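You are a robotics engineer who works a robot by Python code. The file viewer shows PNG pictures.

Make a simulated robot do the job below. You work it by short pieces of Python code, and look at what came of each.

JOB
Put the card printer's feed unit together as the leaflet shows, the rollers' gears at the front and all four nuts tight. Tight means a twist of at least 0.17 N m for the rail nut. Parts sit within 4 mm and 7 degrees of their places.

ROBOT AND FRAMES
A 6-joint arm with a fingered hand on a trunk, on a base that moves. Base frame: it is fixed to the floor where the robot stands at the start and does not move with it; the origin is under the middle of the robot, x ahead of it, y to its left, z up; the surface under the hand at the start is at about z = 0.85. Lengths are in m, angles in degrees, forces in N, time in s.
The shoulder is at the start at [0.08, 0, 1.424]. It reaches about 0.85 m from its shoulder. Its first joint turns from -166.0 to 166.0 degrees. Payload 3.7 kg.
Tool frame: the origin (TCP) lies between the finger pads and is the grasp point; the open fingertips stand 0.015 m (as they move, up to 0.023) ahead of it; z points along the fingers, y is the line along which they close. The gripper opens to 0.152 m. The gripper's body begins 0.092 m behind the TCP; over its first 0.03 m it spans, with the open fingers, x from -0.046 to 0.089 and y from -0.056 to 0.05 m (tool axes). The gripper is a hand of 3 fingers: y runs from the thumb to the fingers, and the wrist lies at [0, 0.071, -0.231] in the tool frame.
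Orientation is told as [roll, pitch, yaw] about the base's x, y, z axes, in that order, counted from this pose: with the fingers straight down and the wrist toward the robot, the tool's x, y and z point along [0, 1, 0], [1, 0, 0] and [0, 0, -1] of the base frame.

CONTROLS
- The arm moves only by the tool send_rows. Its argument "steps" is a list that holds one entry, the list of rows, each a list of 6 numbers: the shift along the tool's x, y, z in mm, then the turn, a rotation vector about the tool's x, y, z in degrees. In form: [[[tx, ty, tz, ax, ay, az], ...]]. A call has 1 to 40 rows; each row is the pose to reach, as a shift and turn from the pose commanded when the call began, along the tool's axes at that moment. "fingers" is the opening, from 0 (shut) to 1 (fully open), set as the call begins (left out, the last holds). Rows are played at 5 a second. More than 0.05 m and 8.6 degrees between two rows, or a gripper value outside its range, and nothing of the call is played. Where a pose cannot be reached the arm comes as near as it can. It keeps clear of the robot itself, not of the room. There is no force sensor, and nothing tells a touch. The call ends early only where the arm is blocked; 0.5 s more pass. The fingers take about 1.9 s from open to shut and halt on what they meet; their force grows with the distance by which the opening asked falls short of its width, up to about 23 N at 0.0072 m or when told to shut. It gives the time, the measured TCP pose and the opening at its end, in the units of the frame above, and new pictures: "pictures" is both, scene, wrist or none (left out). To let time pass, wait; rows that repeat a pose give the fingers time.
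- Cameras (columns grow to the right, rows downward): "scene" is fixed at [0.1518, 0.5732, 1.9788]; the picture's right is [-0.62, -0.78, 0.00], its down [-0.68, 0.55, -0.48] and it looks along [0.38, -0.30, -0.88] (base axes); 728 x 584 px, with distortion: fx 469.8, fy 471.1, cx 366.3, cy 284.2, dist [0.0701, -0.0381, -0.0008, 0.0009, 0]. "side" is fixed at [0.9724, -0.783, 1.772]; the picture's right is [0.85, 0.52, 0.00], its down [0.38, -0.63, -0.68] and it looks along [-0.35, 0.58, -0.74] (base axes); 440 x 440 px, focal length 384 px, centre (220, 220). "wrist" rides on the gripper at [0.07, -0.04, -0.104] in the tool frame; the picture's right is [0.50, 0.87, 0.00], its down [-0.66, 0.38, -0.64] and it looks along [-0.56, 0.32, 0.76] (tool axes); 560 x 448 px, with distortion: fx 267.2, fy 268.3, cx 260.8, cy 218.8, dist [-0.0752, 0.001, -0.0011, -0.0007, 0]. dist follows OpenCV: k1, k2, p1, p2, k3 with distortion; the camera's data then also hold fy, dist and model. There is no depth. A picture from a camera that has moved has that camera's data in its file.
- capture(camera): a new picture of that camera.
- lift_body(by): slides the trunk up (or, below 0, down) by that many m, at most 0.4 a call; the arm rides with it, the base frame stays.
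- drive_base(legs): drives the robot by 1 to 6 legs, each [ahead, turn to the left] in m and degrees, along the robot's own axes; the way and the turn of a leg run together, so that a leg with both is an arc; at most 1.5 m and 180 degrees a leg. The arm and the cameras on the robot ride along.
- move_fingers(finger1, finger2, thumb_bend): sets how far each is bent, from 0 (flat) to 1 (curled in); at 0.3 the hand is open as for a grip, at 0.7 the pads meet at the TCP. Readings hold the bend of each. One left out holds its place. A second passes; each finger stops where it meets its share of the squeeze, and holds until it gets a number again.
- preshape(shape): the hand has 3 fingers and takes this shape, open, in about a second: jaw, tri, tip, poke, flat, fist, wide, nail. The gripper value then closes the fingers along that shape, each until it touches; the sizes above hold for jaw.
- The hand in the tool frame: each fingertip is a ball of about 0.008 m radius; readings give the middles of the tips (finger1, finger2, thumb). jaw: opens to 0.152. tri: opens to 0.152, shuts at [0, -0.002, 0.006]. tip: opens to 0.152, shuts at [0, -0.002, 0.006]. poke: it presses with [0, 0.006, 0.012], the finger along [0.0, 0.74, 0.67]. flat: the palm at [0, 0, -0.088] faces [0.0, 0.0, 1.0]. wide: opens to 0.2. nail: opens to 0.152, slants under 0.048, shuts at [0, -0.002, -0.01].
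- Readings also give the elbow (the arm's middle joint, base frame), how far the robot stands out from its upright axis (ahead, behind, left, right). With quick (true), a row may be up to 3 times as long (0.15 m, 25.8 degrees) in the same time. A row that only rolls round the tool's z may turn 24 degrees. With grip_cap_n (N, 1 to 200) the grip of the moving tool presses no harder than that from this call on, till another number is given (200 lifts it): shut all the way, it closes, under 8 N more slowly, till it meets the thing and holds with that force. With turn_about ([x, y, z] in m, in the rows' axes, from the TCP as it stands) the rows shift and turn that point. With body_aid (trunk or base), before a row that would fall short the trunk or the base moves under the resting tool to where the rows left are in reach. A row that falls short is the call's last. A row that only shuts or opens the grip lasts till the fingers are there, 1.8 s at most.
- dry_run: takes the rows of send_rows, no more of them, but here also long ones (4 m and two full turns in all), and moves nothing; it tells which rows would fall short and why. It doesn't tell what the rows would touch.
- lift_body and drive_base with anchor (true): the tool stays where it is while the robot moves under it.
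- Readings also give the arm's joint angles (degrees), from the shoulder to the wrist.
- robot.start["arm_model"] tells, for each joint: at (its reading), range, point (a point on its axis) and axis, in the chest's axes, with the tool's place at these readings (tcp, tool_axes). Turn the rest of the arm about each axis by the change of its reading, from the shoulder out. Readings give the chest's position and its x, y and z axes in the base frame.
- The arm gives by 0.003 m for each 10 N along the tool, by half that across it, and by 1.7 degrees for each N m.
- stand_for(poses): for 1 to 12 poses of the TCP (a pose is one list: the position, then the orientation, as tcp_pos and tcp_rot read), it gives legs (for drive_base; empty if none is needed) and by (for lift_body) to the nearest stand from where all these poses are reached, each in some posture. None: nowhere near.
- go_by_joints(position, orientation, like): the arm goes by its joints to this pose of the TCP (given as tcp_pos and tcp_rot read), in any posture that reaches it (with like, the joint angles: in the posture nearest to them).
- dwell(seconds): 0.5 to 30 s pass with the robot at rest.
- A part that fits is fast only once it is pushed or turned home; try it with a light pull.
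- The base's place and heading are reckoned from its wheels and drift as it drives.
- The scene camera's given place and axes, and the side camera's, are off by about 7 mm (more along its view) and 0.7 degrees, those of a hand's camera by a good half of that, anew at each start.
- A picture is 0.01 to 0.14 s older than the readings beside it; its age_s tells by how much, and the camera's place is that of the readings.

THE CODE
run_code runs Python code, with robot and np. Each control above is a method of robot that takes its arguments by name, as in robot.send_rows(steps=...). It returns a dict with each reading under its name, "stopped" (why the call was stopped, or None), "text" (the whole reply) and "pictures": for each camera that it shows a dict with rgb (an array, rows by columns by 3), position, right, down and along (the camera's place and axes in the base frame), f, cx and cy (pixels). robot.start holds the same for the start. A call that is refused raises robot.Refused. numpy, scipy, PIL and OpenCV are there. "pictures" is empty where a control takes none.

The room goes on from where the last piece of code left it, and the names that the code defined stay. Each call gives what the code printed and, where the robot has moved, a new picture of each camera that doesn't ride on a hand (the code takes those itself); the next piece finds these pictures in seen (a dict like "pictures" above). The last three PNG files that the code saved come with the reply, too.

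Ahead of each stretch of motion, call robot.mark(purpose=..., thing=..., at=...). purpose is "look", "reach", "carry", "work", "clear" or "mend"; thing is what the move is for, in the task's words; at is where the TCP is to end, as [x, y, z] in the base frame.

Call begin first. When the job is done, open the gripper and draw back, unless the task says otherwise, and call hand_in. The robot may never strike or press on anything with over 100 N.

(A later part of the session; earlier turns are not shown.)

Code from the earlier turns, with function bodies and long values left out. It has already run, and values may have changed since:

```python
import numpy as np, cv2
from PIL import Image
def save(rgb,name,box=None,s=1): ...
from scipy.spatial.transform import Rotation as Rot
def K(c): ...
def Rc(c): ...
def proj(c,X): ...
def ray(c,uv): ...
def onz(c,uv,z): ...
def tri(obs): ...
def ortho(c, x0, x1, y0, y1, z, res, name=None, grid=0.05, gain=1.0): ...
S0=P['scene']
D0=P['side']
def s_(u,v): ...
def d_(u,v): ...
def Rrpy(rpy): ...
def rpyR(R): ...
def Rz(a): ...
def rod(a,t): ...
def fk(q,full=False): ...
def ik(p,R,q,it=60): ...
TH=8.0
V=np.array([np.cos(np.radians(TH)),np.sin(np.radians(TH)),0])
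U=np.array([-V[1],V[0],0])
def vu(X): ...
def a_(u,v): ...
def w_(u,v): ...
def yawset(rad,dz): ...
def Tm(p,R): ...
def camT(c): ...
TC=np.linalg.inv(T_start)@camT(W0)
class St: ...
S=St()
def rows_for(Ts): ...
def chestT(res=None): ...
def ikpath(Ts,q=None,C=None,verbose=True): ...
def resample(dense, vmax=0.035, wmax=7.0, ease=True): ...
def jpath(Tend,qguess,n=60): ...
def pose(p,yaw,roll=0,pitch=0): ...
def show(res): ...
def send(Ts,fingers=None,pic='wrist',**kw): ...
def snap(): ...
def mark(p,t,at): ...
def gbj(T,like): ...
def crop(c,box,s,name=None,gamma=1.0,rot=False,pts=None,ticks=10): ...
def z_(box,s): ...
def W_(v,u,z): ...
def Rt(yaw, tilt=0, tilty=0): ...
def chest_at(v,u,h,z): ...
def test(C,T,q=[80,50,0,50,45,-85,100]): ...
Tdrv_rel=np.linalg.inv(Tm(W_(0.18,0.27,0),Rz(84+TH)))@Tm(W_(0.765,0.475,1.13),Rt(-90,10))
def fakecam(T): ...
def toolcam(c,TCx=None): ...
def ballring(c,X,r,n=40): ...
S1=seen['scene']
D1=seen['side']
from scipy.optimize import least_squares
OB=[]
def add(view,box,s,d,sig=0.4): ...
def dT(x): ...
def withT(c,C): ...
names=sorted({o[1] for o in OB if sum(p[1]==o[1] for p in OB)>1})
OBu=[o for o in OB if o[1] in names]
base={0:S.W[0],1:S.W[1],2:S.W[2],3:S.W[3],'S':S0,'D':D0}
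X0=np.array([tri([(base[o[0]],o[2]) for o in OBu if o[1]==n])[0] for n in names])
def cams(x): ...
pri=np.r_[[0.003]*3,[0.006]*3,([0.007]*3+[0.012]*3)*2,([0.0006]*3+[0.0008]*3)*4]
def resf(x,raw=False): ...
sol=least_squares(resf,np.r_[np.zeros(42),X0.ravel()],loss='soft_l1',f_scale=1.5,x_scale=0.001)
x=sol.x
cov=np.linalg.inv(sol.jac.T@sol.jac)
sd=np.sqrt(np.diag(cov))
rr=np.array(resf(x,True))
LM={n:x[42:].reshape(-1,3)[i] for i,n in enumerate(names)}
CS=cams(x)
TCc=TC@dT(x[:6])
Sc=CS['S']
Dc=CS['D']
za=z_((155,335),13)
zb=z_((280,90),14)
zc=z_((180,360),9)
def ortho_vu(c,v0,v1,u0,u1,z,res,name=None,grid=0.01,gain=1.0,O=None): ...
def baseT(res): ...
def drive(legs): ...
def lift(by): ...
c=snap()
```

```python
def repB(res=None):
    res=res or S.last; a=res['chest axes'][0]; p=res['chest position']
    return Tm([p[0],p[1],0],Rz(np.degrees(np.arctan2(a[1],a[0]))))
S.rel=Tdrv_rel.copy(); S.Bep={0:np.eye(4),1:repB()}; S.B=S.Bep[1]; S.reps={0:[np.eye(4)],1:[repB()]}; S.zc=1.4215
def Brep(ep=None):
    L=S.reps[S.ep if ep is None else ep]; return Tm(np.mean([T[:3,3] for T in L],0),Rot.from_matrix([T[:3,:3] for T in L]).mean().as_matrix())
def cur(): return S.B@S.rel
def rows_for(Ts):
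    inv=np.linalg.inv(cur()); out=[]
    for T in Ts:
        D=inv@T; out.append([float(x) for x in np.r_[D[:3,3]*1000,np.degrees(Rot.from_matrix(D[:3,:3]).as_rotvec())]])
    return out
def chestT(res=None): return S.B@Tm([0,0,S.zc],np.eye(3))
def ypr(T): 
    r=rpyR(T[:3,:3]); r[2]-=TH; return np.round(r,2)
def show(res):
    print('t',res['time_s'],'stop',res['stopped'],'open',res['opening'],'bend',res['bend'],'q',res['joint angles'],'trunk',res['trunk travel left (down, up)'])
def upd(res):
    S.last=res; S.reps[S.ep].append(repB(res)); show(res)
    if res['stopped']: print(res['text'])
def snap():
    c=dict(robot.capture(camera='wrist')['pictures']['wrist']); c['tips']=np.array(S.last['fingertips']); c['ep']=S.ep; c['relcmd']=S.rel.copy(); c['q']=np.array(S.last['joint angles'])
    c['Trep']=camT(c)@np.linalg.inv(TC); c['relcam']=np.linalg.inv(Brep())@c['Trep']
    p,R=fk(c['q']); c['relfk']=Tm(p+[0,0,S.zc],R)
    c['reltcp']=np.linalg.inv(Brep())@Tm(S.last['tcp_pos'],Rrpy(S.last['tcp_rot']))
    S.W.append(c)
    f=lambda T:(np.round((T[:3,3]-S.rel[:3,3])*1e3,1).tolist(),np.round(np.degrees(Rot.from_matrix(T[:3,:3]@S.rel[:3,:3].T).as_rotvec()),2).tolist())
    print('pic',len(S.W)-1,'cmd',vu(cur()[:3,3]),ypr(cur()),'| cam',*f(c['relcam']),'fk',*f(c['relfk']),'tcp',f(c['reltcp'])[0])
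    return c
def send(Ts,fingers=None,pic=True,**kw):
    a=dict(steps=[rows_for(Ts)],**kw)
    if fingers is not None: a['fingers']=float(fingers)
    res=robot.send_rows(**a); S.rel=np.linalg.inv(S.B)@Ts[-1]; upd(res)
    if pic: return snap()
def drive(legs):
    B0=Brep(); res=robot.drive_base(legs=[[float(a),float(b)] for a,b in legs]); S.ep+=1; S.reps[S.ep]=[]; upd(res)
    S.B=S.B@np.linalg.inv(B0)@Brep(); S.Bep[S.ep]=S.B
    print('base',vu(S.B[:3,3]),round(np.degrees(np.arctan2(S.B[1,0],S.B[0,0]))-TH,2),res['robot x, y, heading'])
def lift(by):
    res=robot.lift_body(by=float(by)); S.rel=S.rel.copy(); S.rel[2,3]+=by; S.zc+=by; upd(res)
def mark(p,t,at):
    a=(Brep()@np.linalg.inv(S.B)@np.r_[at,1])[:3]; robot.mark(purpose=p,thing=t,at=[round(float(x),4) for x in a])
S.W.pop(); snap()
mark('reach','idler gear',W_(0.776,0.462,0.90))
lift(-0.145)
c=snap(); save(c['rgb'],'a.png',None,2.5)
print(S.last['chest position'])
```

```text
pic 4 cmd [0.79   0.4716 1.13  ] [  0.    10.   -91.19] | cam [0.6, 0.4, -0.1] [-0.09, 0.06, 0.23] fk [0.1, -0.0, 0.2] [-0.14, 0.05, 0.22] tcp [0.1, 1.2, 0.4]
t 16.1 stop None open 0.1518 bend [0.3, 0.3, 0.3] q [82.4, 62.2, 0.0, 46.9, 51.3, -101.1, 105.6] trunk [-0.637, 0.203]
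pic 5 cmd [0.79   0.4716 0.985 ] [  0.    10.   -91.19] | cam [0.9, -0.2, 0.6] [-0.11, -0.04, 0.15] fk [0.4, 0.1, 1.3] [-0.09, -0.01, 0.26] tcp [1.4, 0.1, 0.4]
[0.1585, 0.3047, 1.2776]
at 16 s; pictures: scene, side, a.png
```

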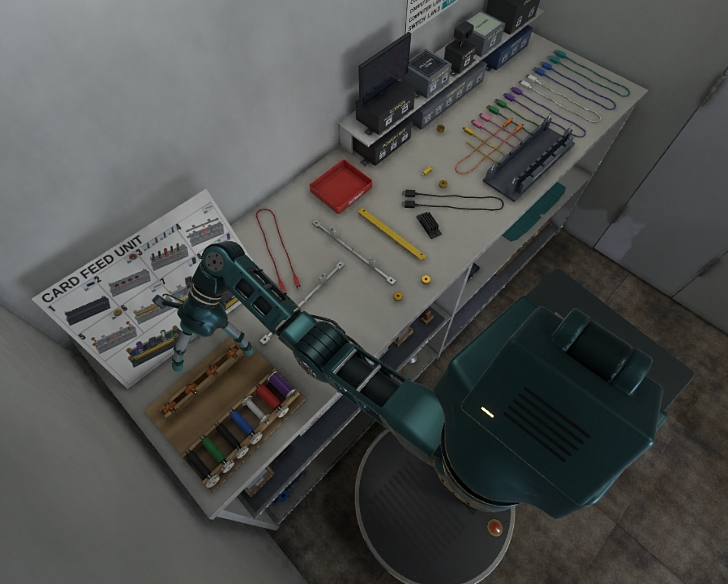

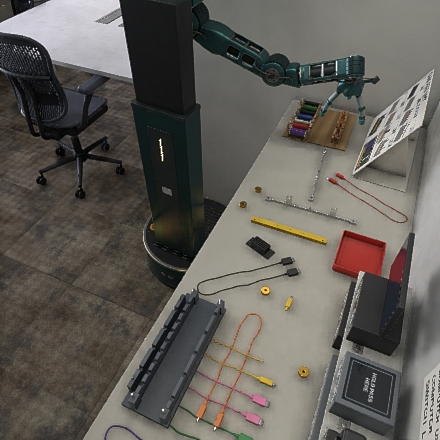

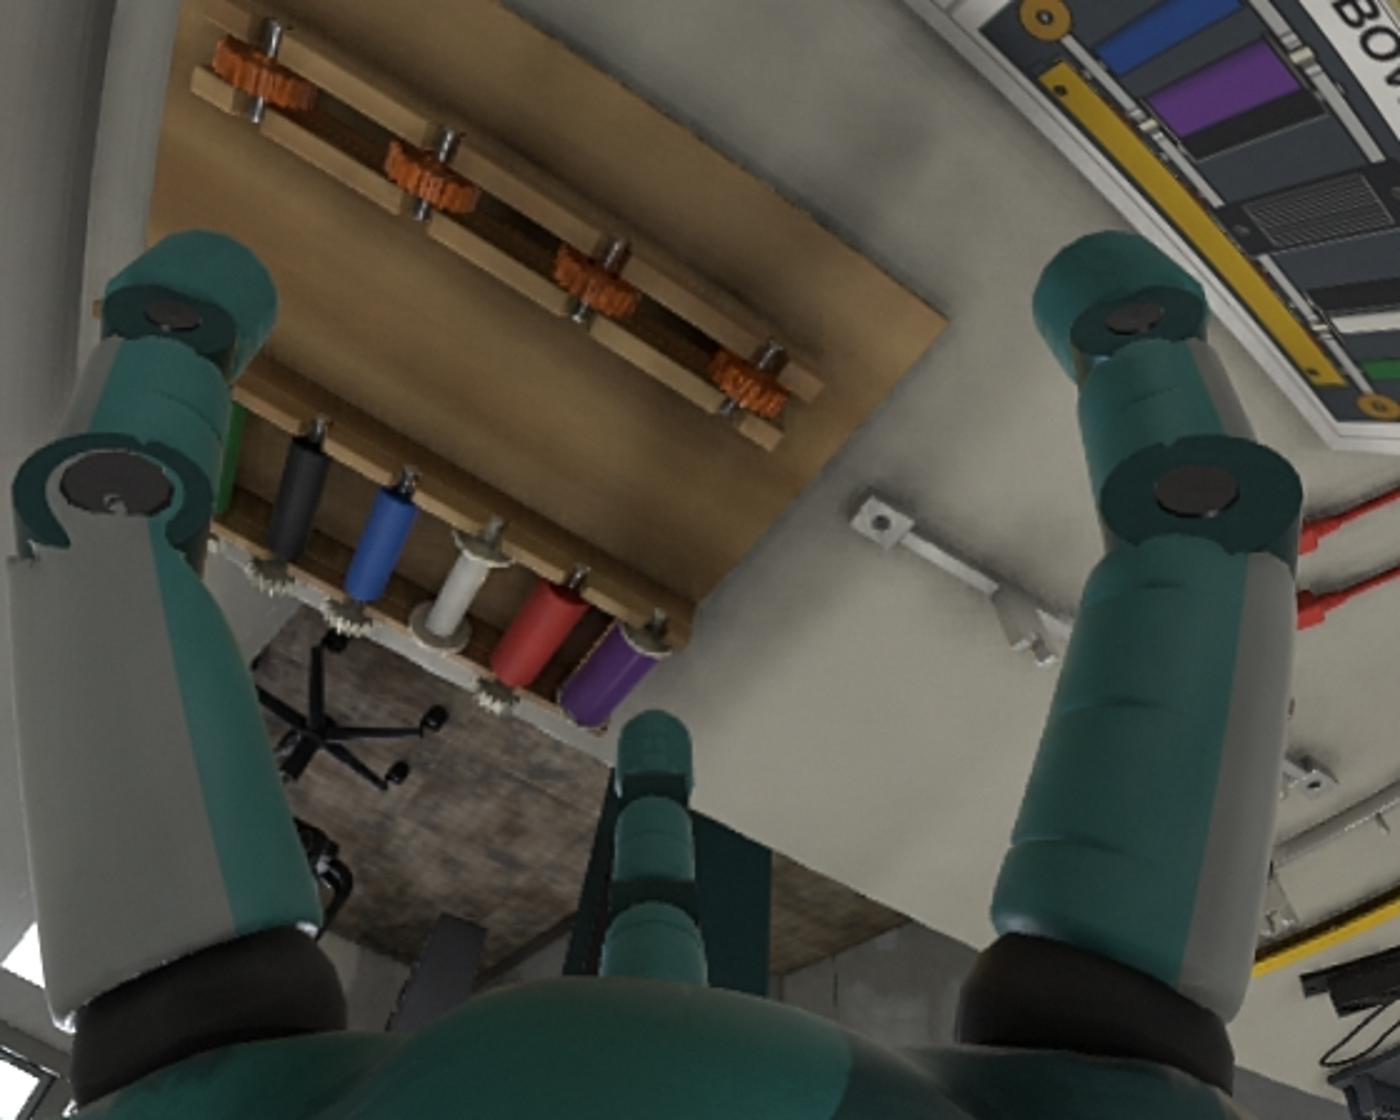

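```python
def wc(i):
    c=S.W[i]
    if c.get('ep',0)==0: return withT(c,CS[i] and camT(CS[i]))
    p=(c['relcam'][:3,3]+c['relfk'][:3,3]+c['relcmd'][:3,3])/3
    R=Rot.from_matrix([c['relcam'][:3,:3],c['relfk'][:3,:3]]).mean().as_matrix()
    k=withT(c,S.Bep[c['ep']]@Tm(p,R)@TCc); k['Tw']=S.Bep[c['ep']]@Tm(p,R); return k
crop(wc(5),(210,85,340,190),12,'a.png',1.4)
crop(wc(5),(65,0,200,100),12,'b.png',1.4)
crop(wc(4),(150,0,360,170),8,'c.png',1.4)
```

```text
at 16 s; pictures: a.png, b.png, c.png
```

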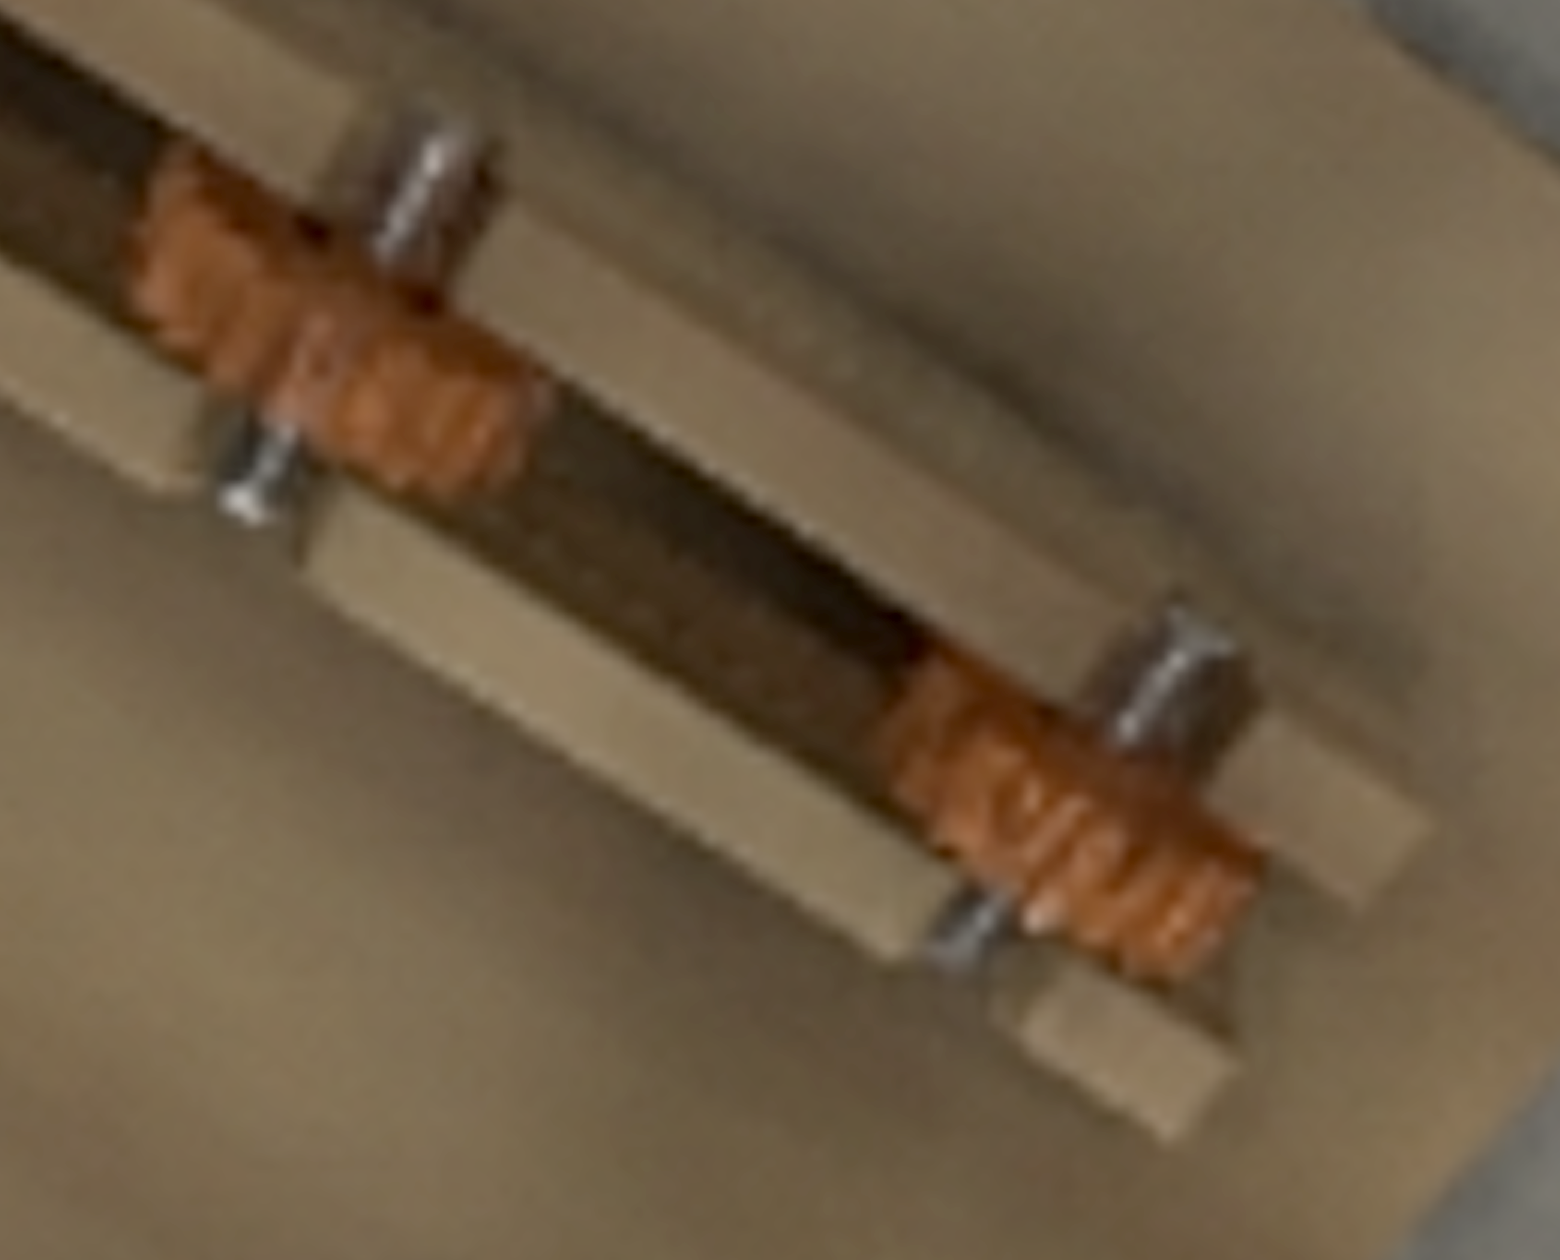

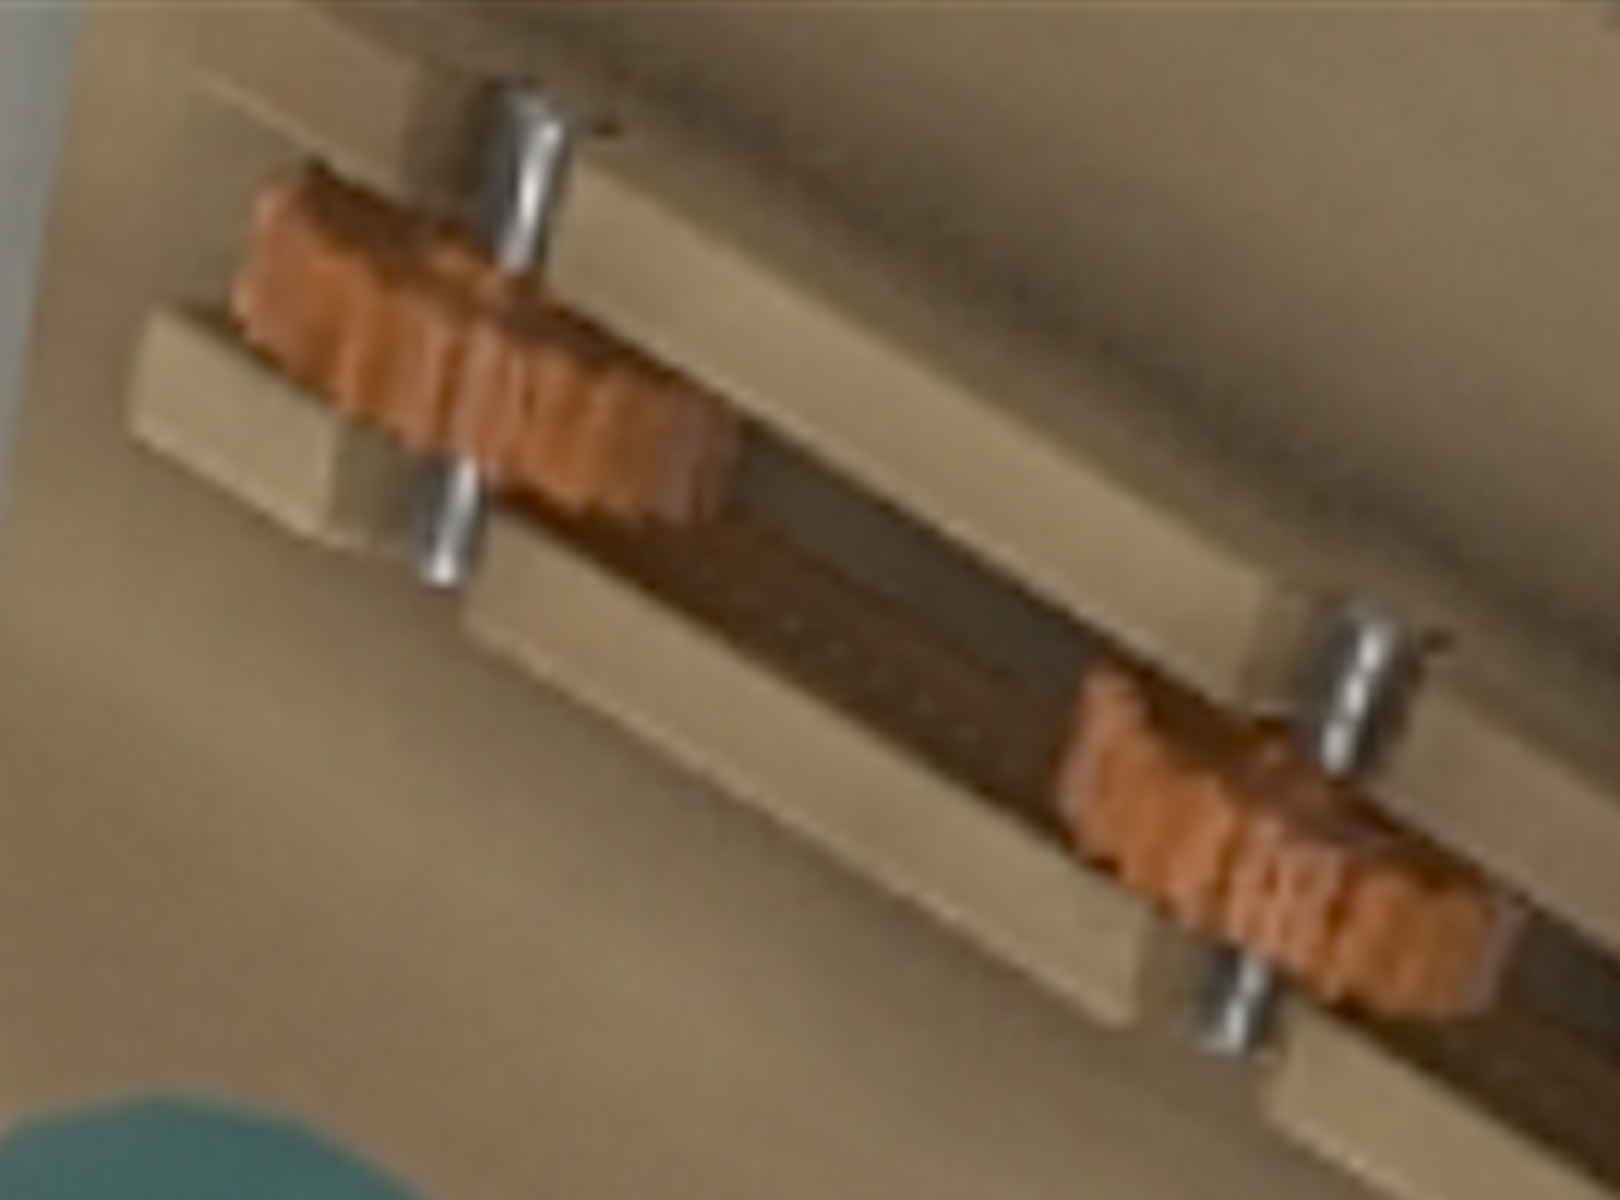

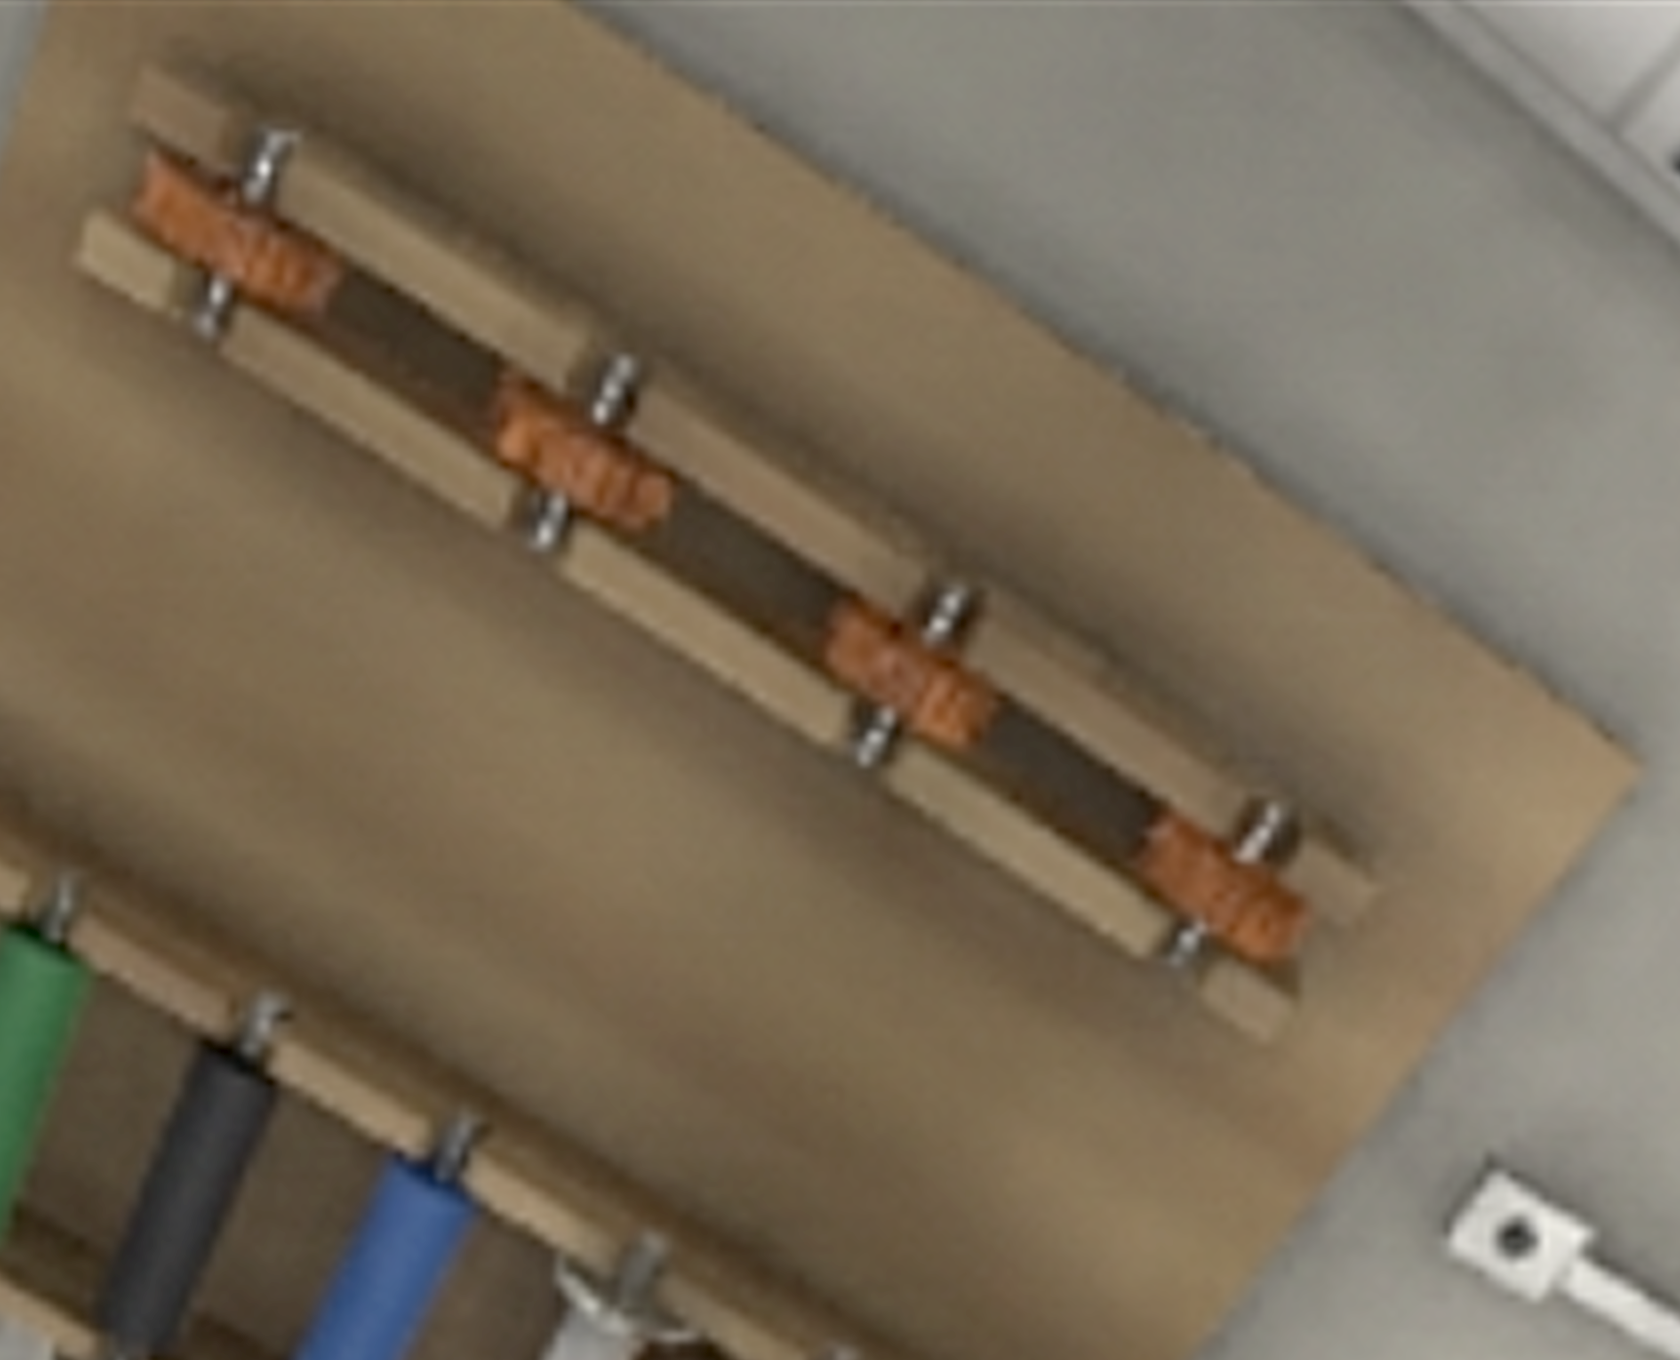

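```python
c4,c5=wc(4),wc(5)
A=z_((210,85),12);B=z_((65,0),12);C=z_((150,0),8)
for n,p,q in [('nR1',A(1175,1145),C(1272,1045)),('nR2',A(1242,1068),C(1302,1002)),('fR1',A(1365,910),C(1355,922)),('fR2',A(1435,825),C(1382,885)),('s1',A(890,962),C(1148,958)),('s2r',A(305,572),C(890,778)),('s2l',A(165,495),C(838,752)),('s3r',B(1270,1115),C(567,572)),('s3l',B(1130,1030),C(503,530)),('s4r',B(465,625),C(222,345)),('s4l',B(320,540),C(163,312)),('L1',B(128,425),C(73,258)),('L2',B(160,310),C(97,207)),('hole',(880/2.5-0.3,522/2.5-0.3),C(1517,1238)),('board',(948/2.5-0.3,320/2.5-0.3),C(1645,768))]:
    X,e=tri([(c5,p),(c4,q)]);print(n,vu(X),e, vu(onz(c5,p,0.884)))
```

```text
nR1 [0.7701 0.4308 0.8802] [array([0.2, 0. ]), array([-0.1,  0. ])] [0.7717 0.432  0.884 ]
nR2 [0.7795 0.4314 0.8841] [array([ 0.2, -0. ]), array([-0.2,  0. ])] [0.7793 0.4316 0.884 ]
fR1 [0.7948 0.4322 0.8872] [array([ 0.3, -0. ]), array([-0.2,  0. ])] [0.7936 0.4315 0.884 ]
fR2 [0.8013 0.4314 0.8845] [array([ 0., -0.]), array([-0.,  0.])] [0.8011 0.4313 0.884 ]
s1 [0.7716 0.4563 0.8822] [array([0.3, 0.1]), array([-0.2, -0. ])] [0.7723 0.4568 0.884 ]
s2r [0.7735 0.5058 0.8813] [array([-0.3, -0.2]), array([0.2, 0.2])] [0.7746 0.5053 0.884 ]
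s2l [0.7728 0.5157 0.8811] [array([0.5, 0.5]), array([-0.3, -0.3])] [0.7741 0.5159 0.884 ]
s3r [0.7744 0.565  0.8815] [array([0.2, 0.4]), array([-0.1, -0.2])] [0.7756 0.5644 0.884 ]
s3l [0.7739 0.5768 0.8792] [array([-0.1, -0.1]), array([0. , 0.1])] [0.7758 0.5748 0.884 ]
s4r [0.7761 0.6261 0.8808] [array([-0.1, -0.4]), array([0. , 0.3])] [0.7771 0.624  0.884 ]
s4l [0.7766 0.6358 0.8824] [array([0. , 0.2]), array([-0. , -0.1])] [0.7773 0.6348 0.884 ]
L1 [0.776  0.6525 0.8796] [array([0. , 0.1]), array([-0. , -0.1])] [0.7778 0.6493 0.884 ]
L2 [0.7844 0.6507 0.8807] [array([-0. , -0.1]), array([0., 0.])] [0.7856 0.6483 0.884 ]
hole [0.7591 0.3691 0.8564] [array([ 0.2, -0. ]), array([-0.1,  0. ])] [0.7707 0.3832 0.884 ]
board [0.8339 0.3996 0.8472] [array([-0.1,  0.1]), array([ 0.1, -0.1])] [0.838  0.4132 0.884 ]
at 16 s; pictures: none, as the robot has not moved
```

```python
from scipy.optimize import minimize
from scipy.ndimage import map_coordinates
TW=Tm([0,0,0],Rz(TH))   # table coords (v,u,z) -> world
def xf(T,X): X=np.asarray(X,float); return X@T[:3,:3].T+T[:3,3]
def seg_pts(segs,step=0.002):
    P=[];D=[]
    for a,b in segs:
        a=np.array(a,float);b=np.array(b,float);L=np.linalg.norm(b-a);n=max(2,int(L/step))
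        for t in (np.arange(n)+0.5)/n: P.append(a+(b-a)*t);D.append((b-a)/L)
    return np.array(P),np.array(D)
def rect(v0,v1,u0,u1,z): return [((v0,u0,z),(v0,u1,z)),((v1,u0,z),(v1,u1,z)),((v0,u0,z),(v1,u0,z)),((v0,u1,z),(v1,u1,z))]
def wall(v0,v1,u0,u1,z,slots,w,zb):
    e=[u0]+[x for s in sorted(slots) for x in (s-w/2,s+w/2)]+[u1]; segs=[];boxes=[]
    for a,b in zip(e[::2],e[1::2]):
        if b-a>0.001: segs+=rect(v0,v1,a,b,z); boxes.append((v0,v1,a,b,zb,z))
    boxes.append((v0,v1,u0,u1,zb,z-0.01))
    return segs,boxes
def visible(P,o,boxes):
    ok=np.ones(len(P),bool); d=o-P
    for b in boxes:
        lo=np.array(b[::2])+3e-4; hi=np.array(b[1::2])-3e-4
        with np.errstate(divide='ignore',invalid='ignore'):
            t1=(lo-P)/d;t2=(hi-P)/d
        tn=np.minimum(t1,t2).max(1);tf=np.maximum(t1,t2).min(1)
        ok&=~((tf>np.maximum(tn,0))&(tn<1))
    return ok
def fingermask(c,grow=4):
    # capsules along each finger, in the tool frame
    k=toolcam(c,TCc); m=np.zeros(c['rgb'].shape[:2],np.uint8)
    hsv=cv2.cvtColor(c['rgb'],cv2.COLOR_RGB2HSV)
    teal=((hsv[...,0]>72)&(hsv[...,0]<100)&(hsv[...,1]>70)).astype(np.uint8)
    teal=cv2.morphologyEx(teal,cv2.MORPH_OPEN,np.ones((3,3),np.uint8))
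    n,lab,st,_=cv2.connectedComponentsWithStats(teal)
    for i in range(1,n):
        if st[i,4]>250: m[lab==i]=1
    for tip in c['tips']:
        e=tip[:2]/np.linalg.norm(tip[:2]); r=np.linalg.norm(tip[:2])
        pts=[tip,np.r_[e*(0.35*r+0.04),-0.045],np.r_[e*0.04,-0.088]]
        for a,b,ra,rb in [(pts[0],pts[1],0.011,0.016),(pts[1],pts[2],0.016,0.016)]:
            for t in np.linspace(0,1,8):
                ring=proj(k,ballring(k,a+(b-a)*t,ra+(rb-ra)*t,20)); ring=ring[ring[:,0]>-1e3]
                if len(ring)>3: cv2.fillConvexPoly(m,cv2.convexHull(np.round(ring).astype(np.int32)),1)
    m[390:]=1
    return cv2.dilate(m,np.ones((2*grow+1,)*2,np.uint8))>0
def grads(c,sig):
    key=('g',sig)
    g=np.log(c['rgb'].astype(np.float32)+20); g=cv2.GaussianBlur(g,(0,0),sig)
    return cv2.Sobel(g,cv2.CV_32F,1,0,ksize=3)/8,cv2.Sobel(g,cv2.CV_32F,0,1,ksize=3)/8
def samp(im,uv): return cv2.remap(im,uv[:,0].astype(np.float32)[None],uv[:,1].astype(np.float32)[None],cv2.INTER_CUBIC)[0]
def pl(x,ctr): # planar move about ctr: dv,du,dyaw(deg),dz
    R=Rz(x[2]); return Tm(np.array(ctr)-R@ctr+np.array([x[0],x[1],x[3] if len(x)>3 else 0]),R)
class Fit:
    def __init__(s,cs,segs,boxes,To,mask=True,maxd=0.45):
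        s.P,s.D=seg_pts(segs); s.To=To; s.v=[]
        for c in cs:
            o=xf(np.linalg.inv(To),c['position']); ok=visible(s.P,o,boxes)&(np.linalg.norm(s.P-o,axis=1)<maxd)
            uv=proj(c,xf(To,s.P)); h,w=c['rgb'].shape[:2]
            ok&=(uv[:,0]>4)&(uv[:,0]<w-5)&(uv[:,1]>4)&(uv[:,1]<h-5)
            if mask is not False:
                m=fingermask(c)
                if 'extra' in c: m|=c['extra']
                ok&=~m[np.clip(uv[:,1],0,h-1).astype(int),np.clip(uv[:,0],0,w-1).astype(int)]
            t=proj(c,xf(To,s.P+s.D*0.001))-uv; L=np.linalg.norm(t,axis=1)+1e-9; n=np.c_[-t[:,1],t[:,0]]/L[:,None]
            s.v.append([c,ok,n[ok],L[ok],{}])
        s.ctr=np.mean([s.P[v[1]].mean(0) for v in s.v],0)
    def score(s,M,sig,P=None):
        tot=0;W=0
        for c,ok,n,L,G in s.v:
            if sig not in G: G[sig]=grads(c,sig)
            uv=proj(c,xf(s.To@M,(s.P if P is None else P)[ok]))
            g=np.sqrt(((samp(G[sig][0],uv)*n[:,:1]+samp(G[sig][1],uv)*n[:,1:])**2).sum(1))
            tot+=(L*np.sqrt(g+0.004)).sum();W+=L.sum()
        return tot/W
    def run(s,rng=(0.012,0.012,1.5),z=True,step=0.002):
        best=[]
        for a in np.arange(-rng[2],rng[2]+1e-6,0.75):
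            for dv in np.arange(-rng[0],rng[0]+1e-6,step):
                for du in np.arange(-rng[1],rng[1]+1e-6,step):
                    best.append((s.score(pl([dv,du,a],s.ctr),1.3),dv,du,a))
        best.sort(reverse=True); out=[]
        sc=np.array([1e-3,1e-3,0.5,1e-3])[:4 if z else 3]
        for b in best[:4]:
            x0=np.r_[b[1:],0][:len(sc)]/sc
            r=minimize(lambda y:-s.score(pl(y*sc,s.ctr),0.7),x0,method='Nelder-Mead',options=dict(initial_simplex=np.vstack([x0,x0+0.7*np.eye(len(sc))]),xatol=0.02,fatol=1e-6))
            out.append((-r.fun,r.x*sc))
        out.sort(key=lambda t:-t[0]); s.x=out[0][1]; s.M=pl(s.x,s.ctr); s.T=s.To@s.M
        print('fit',round(out[0][0],3),'median',round(best[len(best)//2][0],3),'dv,du mm',np.round(s.x[:2]*1e3,1),'yaw',round(s.x[2],2),'dz',np.round(s.x[3:]*1e3,1),'n',[int(v[1].sum()) for v in s.v])
        return s
def lines(segs,T): return [xf(T,np.linspace(a,b,5)) for a,b in segs]
def circ(ctr,r,ax,n=33):
    t=np.linspace(0,2*np.pi,n); e=np.eye(3); a,b=[e[i] for i in range(3) if i!=ax]
    return np.array(ctr)+r*(np.cos(t)[:,None]*a+np.sin(t)[:,None]*b)
def rackmodel(p=None):
    d=dict(g=0.007,t=0.008,w=0.0105,zr=0.0,vf=-0.1125,vn=-0.1885,wr=0.0105,zb=-0.027); d.update(p or {})
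    segs=[];boxes=[]
    for v0,v1 in [(-d['g']-d['t'],-d['g']),(d['g'],d['g']+d['t'])]:
        a,b=wall(v0,v1,-0.11,0.11,0,[-0.09,-0.03,0.03,0.09],d['w'],-0.03);segs+=a;boxes+=b
    for vc in (d['vf'],d['vn']):
        a,b=wall(vc-0.004,vc+0.004,-0.135,0.135,d['zr'],np.arange(-3,4)*0.04,d['wr'],-0.03);segs+=a;boxes+=b
    return segs,boxes
TRK=TW@Tm([0.7755,0.5595,0.8815],np.eye(3))
rs,rb=rackmodel()
Tg=TW@Tm([0.7755+0.0125,0.5595-0.0187,0.8815],Rz(-1.6))
f4=Fit([c4],rs,rb,Tg).run((0.004,0.004,0.75)); f5=Fit([c5],rs,rb,Tg).run((0.004,0.004,0.75)); f=Fit([c4,c5],rs,rb,Tg).run((0.004,0.004,0.75))
gear=lambda u,z,r=0.015,h=0.004:[circ((-h,u,z),r,0),circ((h,u,z),r,0),circ((-0.015,u,z),0.0025,0),circ((0.015,u,z),0.0025,0)]
G=[xf(f.T,g) for u in (-0.09,-0.03,0.03,0.09) for g in gear(u,-0.005)]
crop(c5,(60,0,350,300),5,'a.png',1.4,pts=lines(rs,f.T)+G)
crop(c4,(100,0,360,240),5,'b.png',1.4,pts=lines(rs,f.T)+G)
im=c5['rgb'].copy(); im[fingermask(c5)]//=3; save(im,'c.png')
```

```text
fit 0.552 median 0.333 dv,du mm [ 0.3 -0. ] yaw 0.01 dz [0.8] n [796]
fit 0.565 median 0.274 dv,du mm [ 1.1 -0. ] yaw -0.02 dz [1.3] n [713]
fit 0.554 median 0.298 dv,du mm [0.8 0. ] yaw -0.01 dz [1.1] n [796, 713]
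at 16 s; pictures: a.png, b.png, c.png
```

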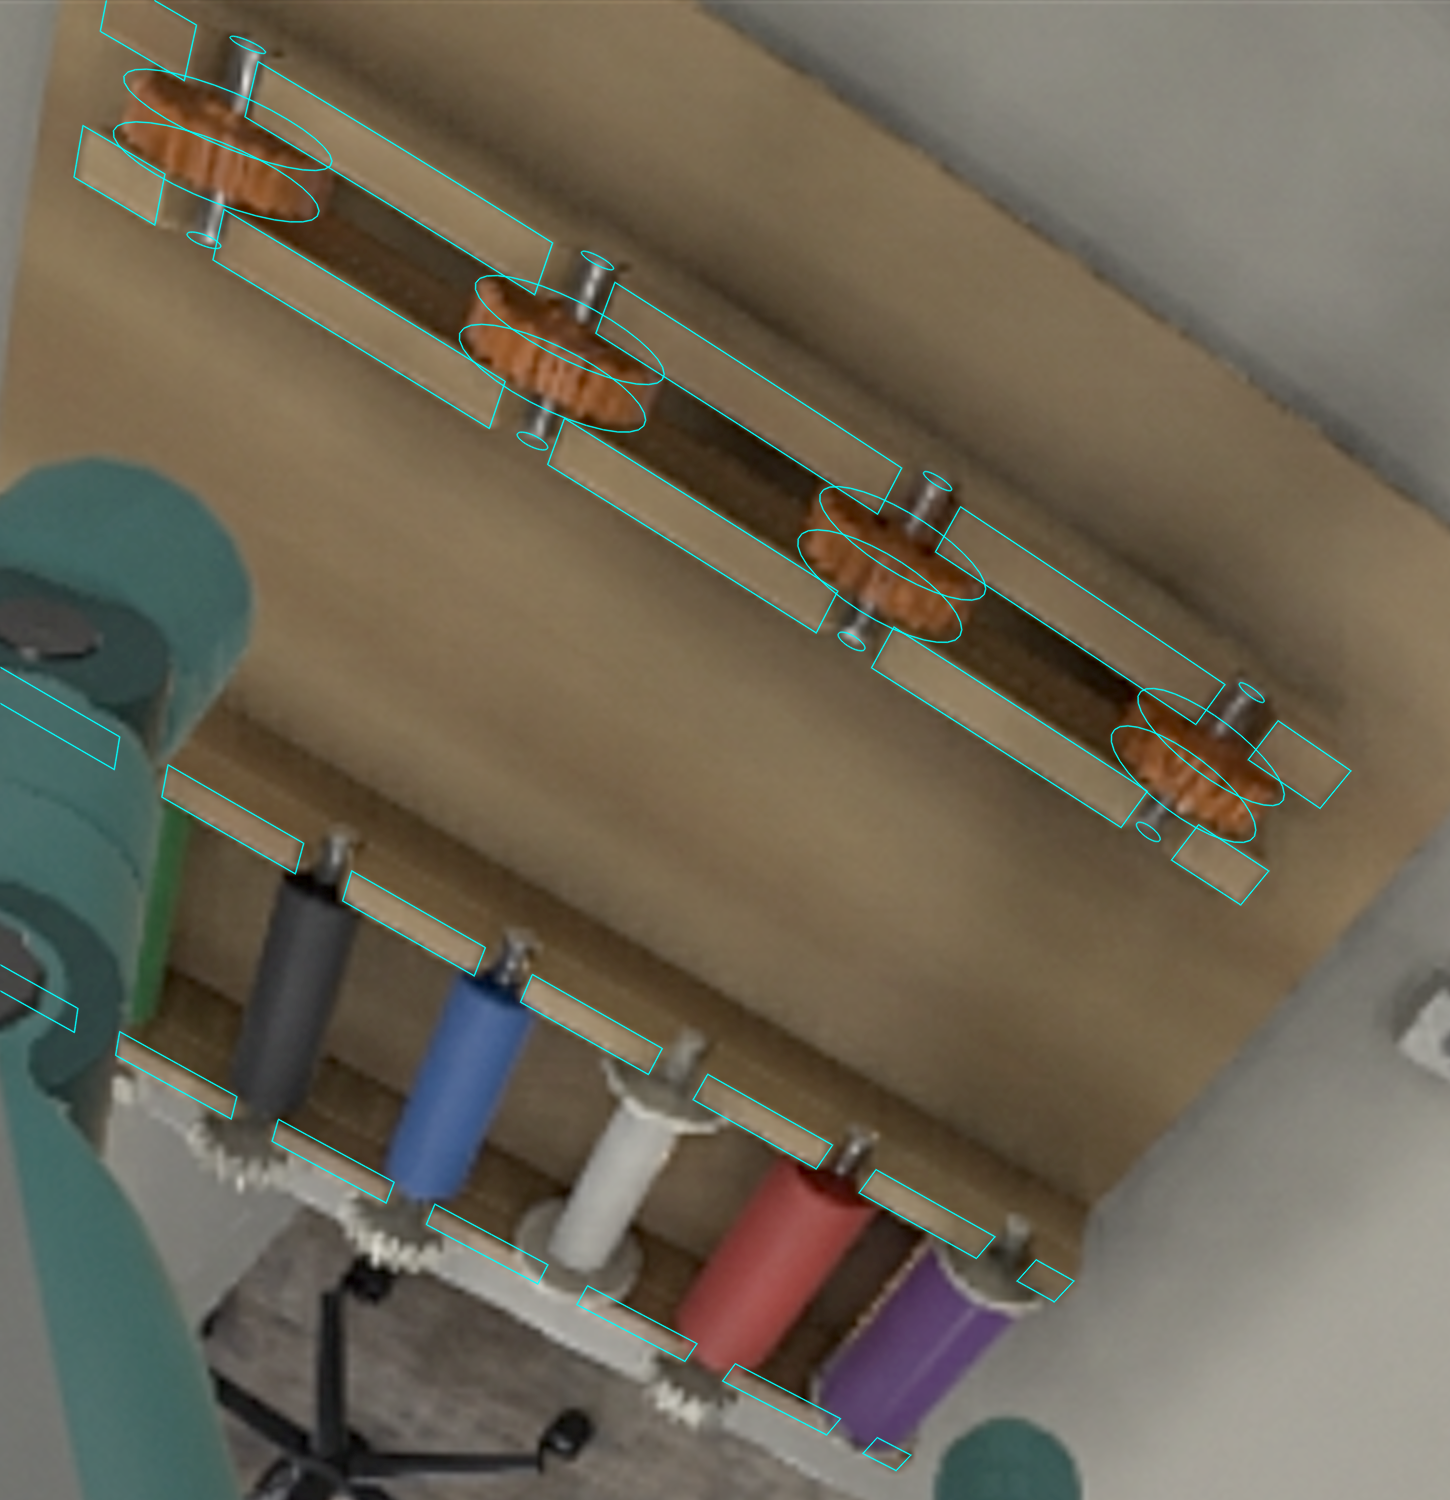

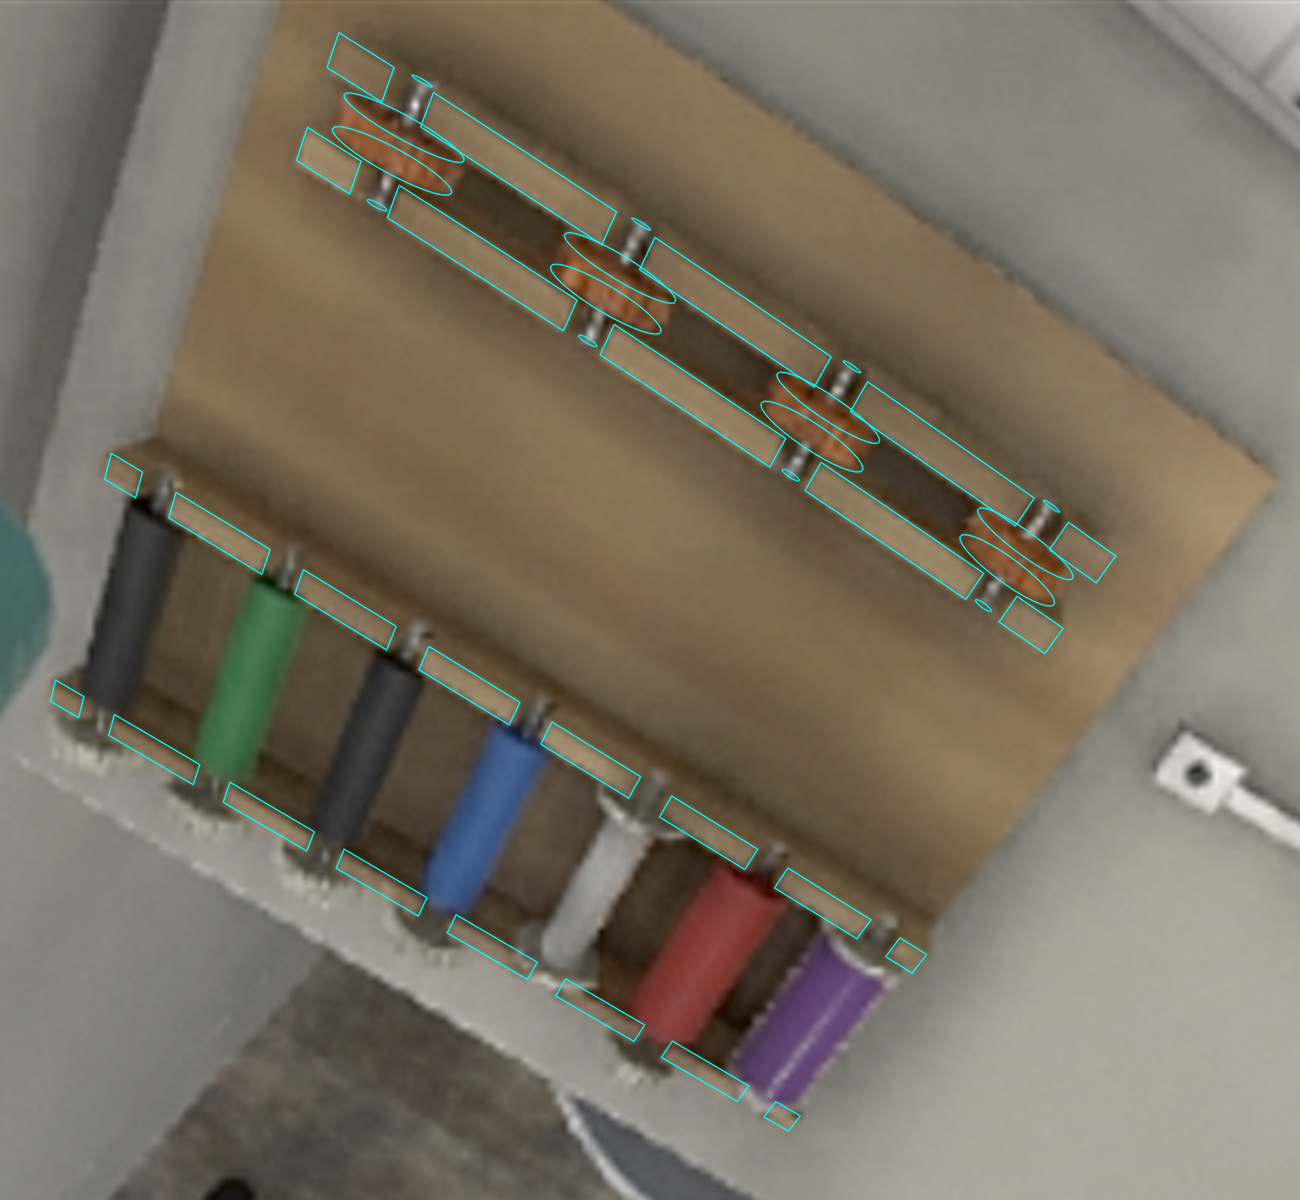

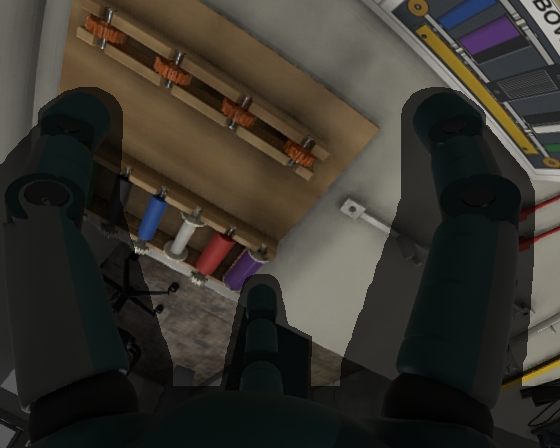

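```python
TRK=TW@Tm([0.7755,0.5595,0.8826],np.eye(3))
def relocate(f,Ttrue):
    M=Ttrue@np.linalg.inv(f.T); dz=-M[2,3]; M[2,3]=0
    S.B=M@S.B; S.Bep[S.ep]=S.B
    print('base',vu(S.B[:3,3]),round(np.degrees(np.arctan2(S.B[1,0],S.B[0,0]))-TH,2),'object seen higher by mm',round(dz*1e3,1)); return dz
relocate(f,TRK)
def line(Ta,Tb,n=20):
    rv=Rot.from_matrix(Ta[:3,:3].T@Tb[:3,:3]).as_rotvec()
    return [Tm(Ta[:3,3]*(1-t)+Tb[:3,3]*t,Ta[:3,:3]@Rot.from_rotvec(rv*t).as_matrix()) for t in np.linspace(0,1,n)]
def via(Ts,rad=0.02):
    # polyline from the current pose with rounded corners
    Ts=[cur()]+list(Ts); out=[]; start=Ts[0]
    for i in range(1,len(Ts)):
        a,b=Ts[i-1],Ts[i]
        if i==len(Ts)-1: out+=line(start,b); break
        c=Ts[i+1]; La=np.linalg.norm(b[:3,3]-a[:3,3]);Lb=np.linalg.norm(c[:3,3]-b[:3,3]); r_=rad[i-1] if np.ndim(rad) else rad
        fa=min(0.5,r_/max(La,1e-6));fb=min(0.5,r_/max(Lb,1e-6))
        def at(p,q,t): return Tm(p[:3,3]*(1-t)+q[:3,3]*t,p[:3,:3]@Rot.from_rotvec(t*Rot.from_matrix(p[:3,:3].T@q[:3,:3]).as_rotvec()).as_matrix())
        p0=at(b,a,fa);p1=at(b,c,fb); out+=line(start,p0)
        out+=[at(at(p0,b,t),at(b,p1,t),t) for t in np.linspace(0,1,12)]; start=p1
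    return out
def go(Ts,v=0.03,w=7,rad=0.02,fingers=None,pic=True,minrows=0,dry=False,**kw):
    R=resample(via(Ts,rad),v,w)
    while len(R)<minrows: v*=0.9;w*=0.9;R=resample(via(Ts,rad),v,w)
    qs,e=ikpath(R)
    if e>1e-3 or dry:
        t=robot.dry_run(steps=[rows_for(R)])['text']; print(t)
        if dry: return
        assert 'every row is in reach' in t
    return send(R,fingers,pic,**kw)
def at_tool(X,R,ptool): return Tm(np.asarray(X)-R@np.asarray(ptool),R)
PI=np.array([0,0.007,0.0085])
def idler_pick(u,h): return at_tool(xf(TRK,[0,u,h]),TRK[:3,:3]@TW[:3,:3].T@Rt(-90,10),PI)
c=go([idler_pick(-0.09,0.03)],fingers=0.115,minrows=7)
print(S.last['fingertips'])
c6=wc(6); f=Fit([c6],rs,rb,TRK).run((0.002,0.002,0))
k=c6; rings=[ballring(k,xf(k['Tw'],X),0.008) for X in k['tips']]
G=[xf(f.T,g) for u in (-0.09,-0.03) for g in gear(u,-0.005)]
crop(k,(160,90,370,300),6,'a.png',1.4,pts=lines(rs,f.T)+G+rings)
save(k['rgb'],'b.png',None,2)
```

```text
base [0.1951 0.2811 0.    ] 84.42 object seen higher by mm -0.0
ik worst 0.0000 min [  83.   58.   41.   50. -101.   98.] max [ 84.  62.  47.  51. -96. 105.] end [ 84.  58.  41.  50. -96.  98.]
t 18.0 stop None open 0.0528 bend [0.58, 0.58, 0.53] q [84.0, 58.4, 0.0, 41.3, 50.3, -95.9, 97.7] trunk [-0.637, 0.203]
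pic 6 cmd [0.7755 0.4749 0.9222] [  0.  10. -90.] | cam [0.1, -0.4, 0.6] [0.03, 0.15, 0.16] fk [-0.4, -0.4, 0.2] [-0.04, 0.06, 0.01] tcp [-0.9, 0.2, 0.2]
[[0.0254, 0.015, 0.0076], [-0.0262, 0.0149, 0.0062], [-0.0007, -0.0406, 0.0065]]
fit 0.565 median 0.255 dv,du mm [ 1.  -0.7] yaw -0.1 dz [1.8] n [503]
at 18 s; pictures: scene, side, a.png, b.png
```

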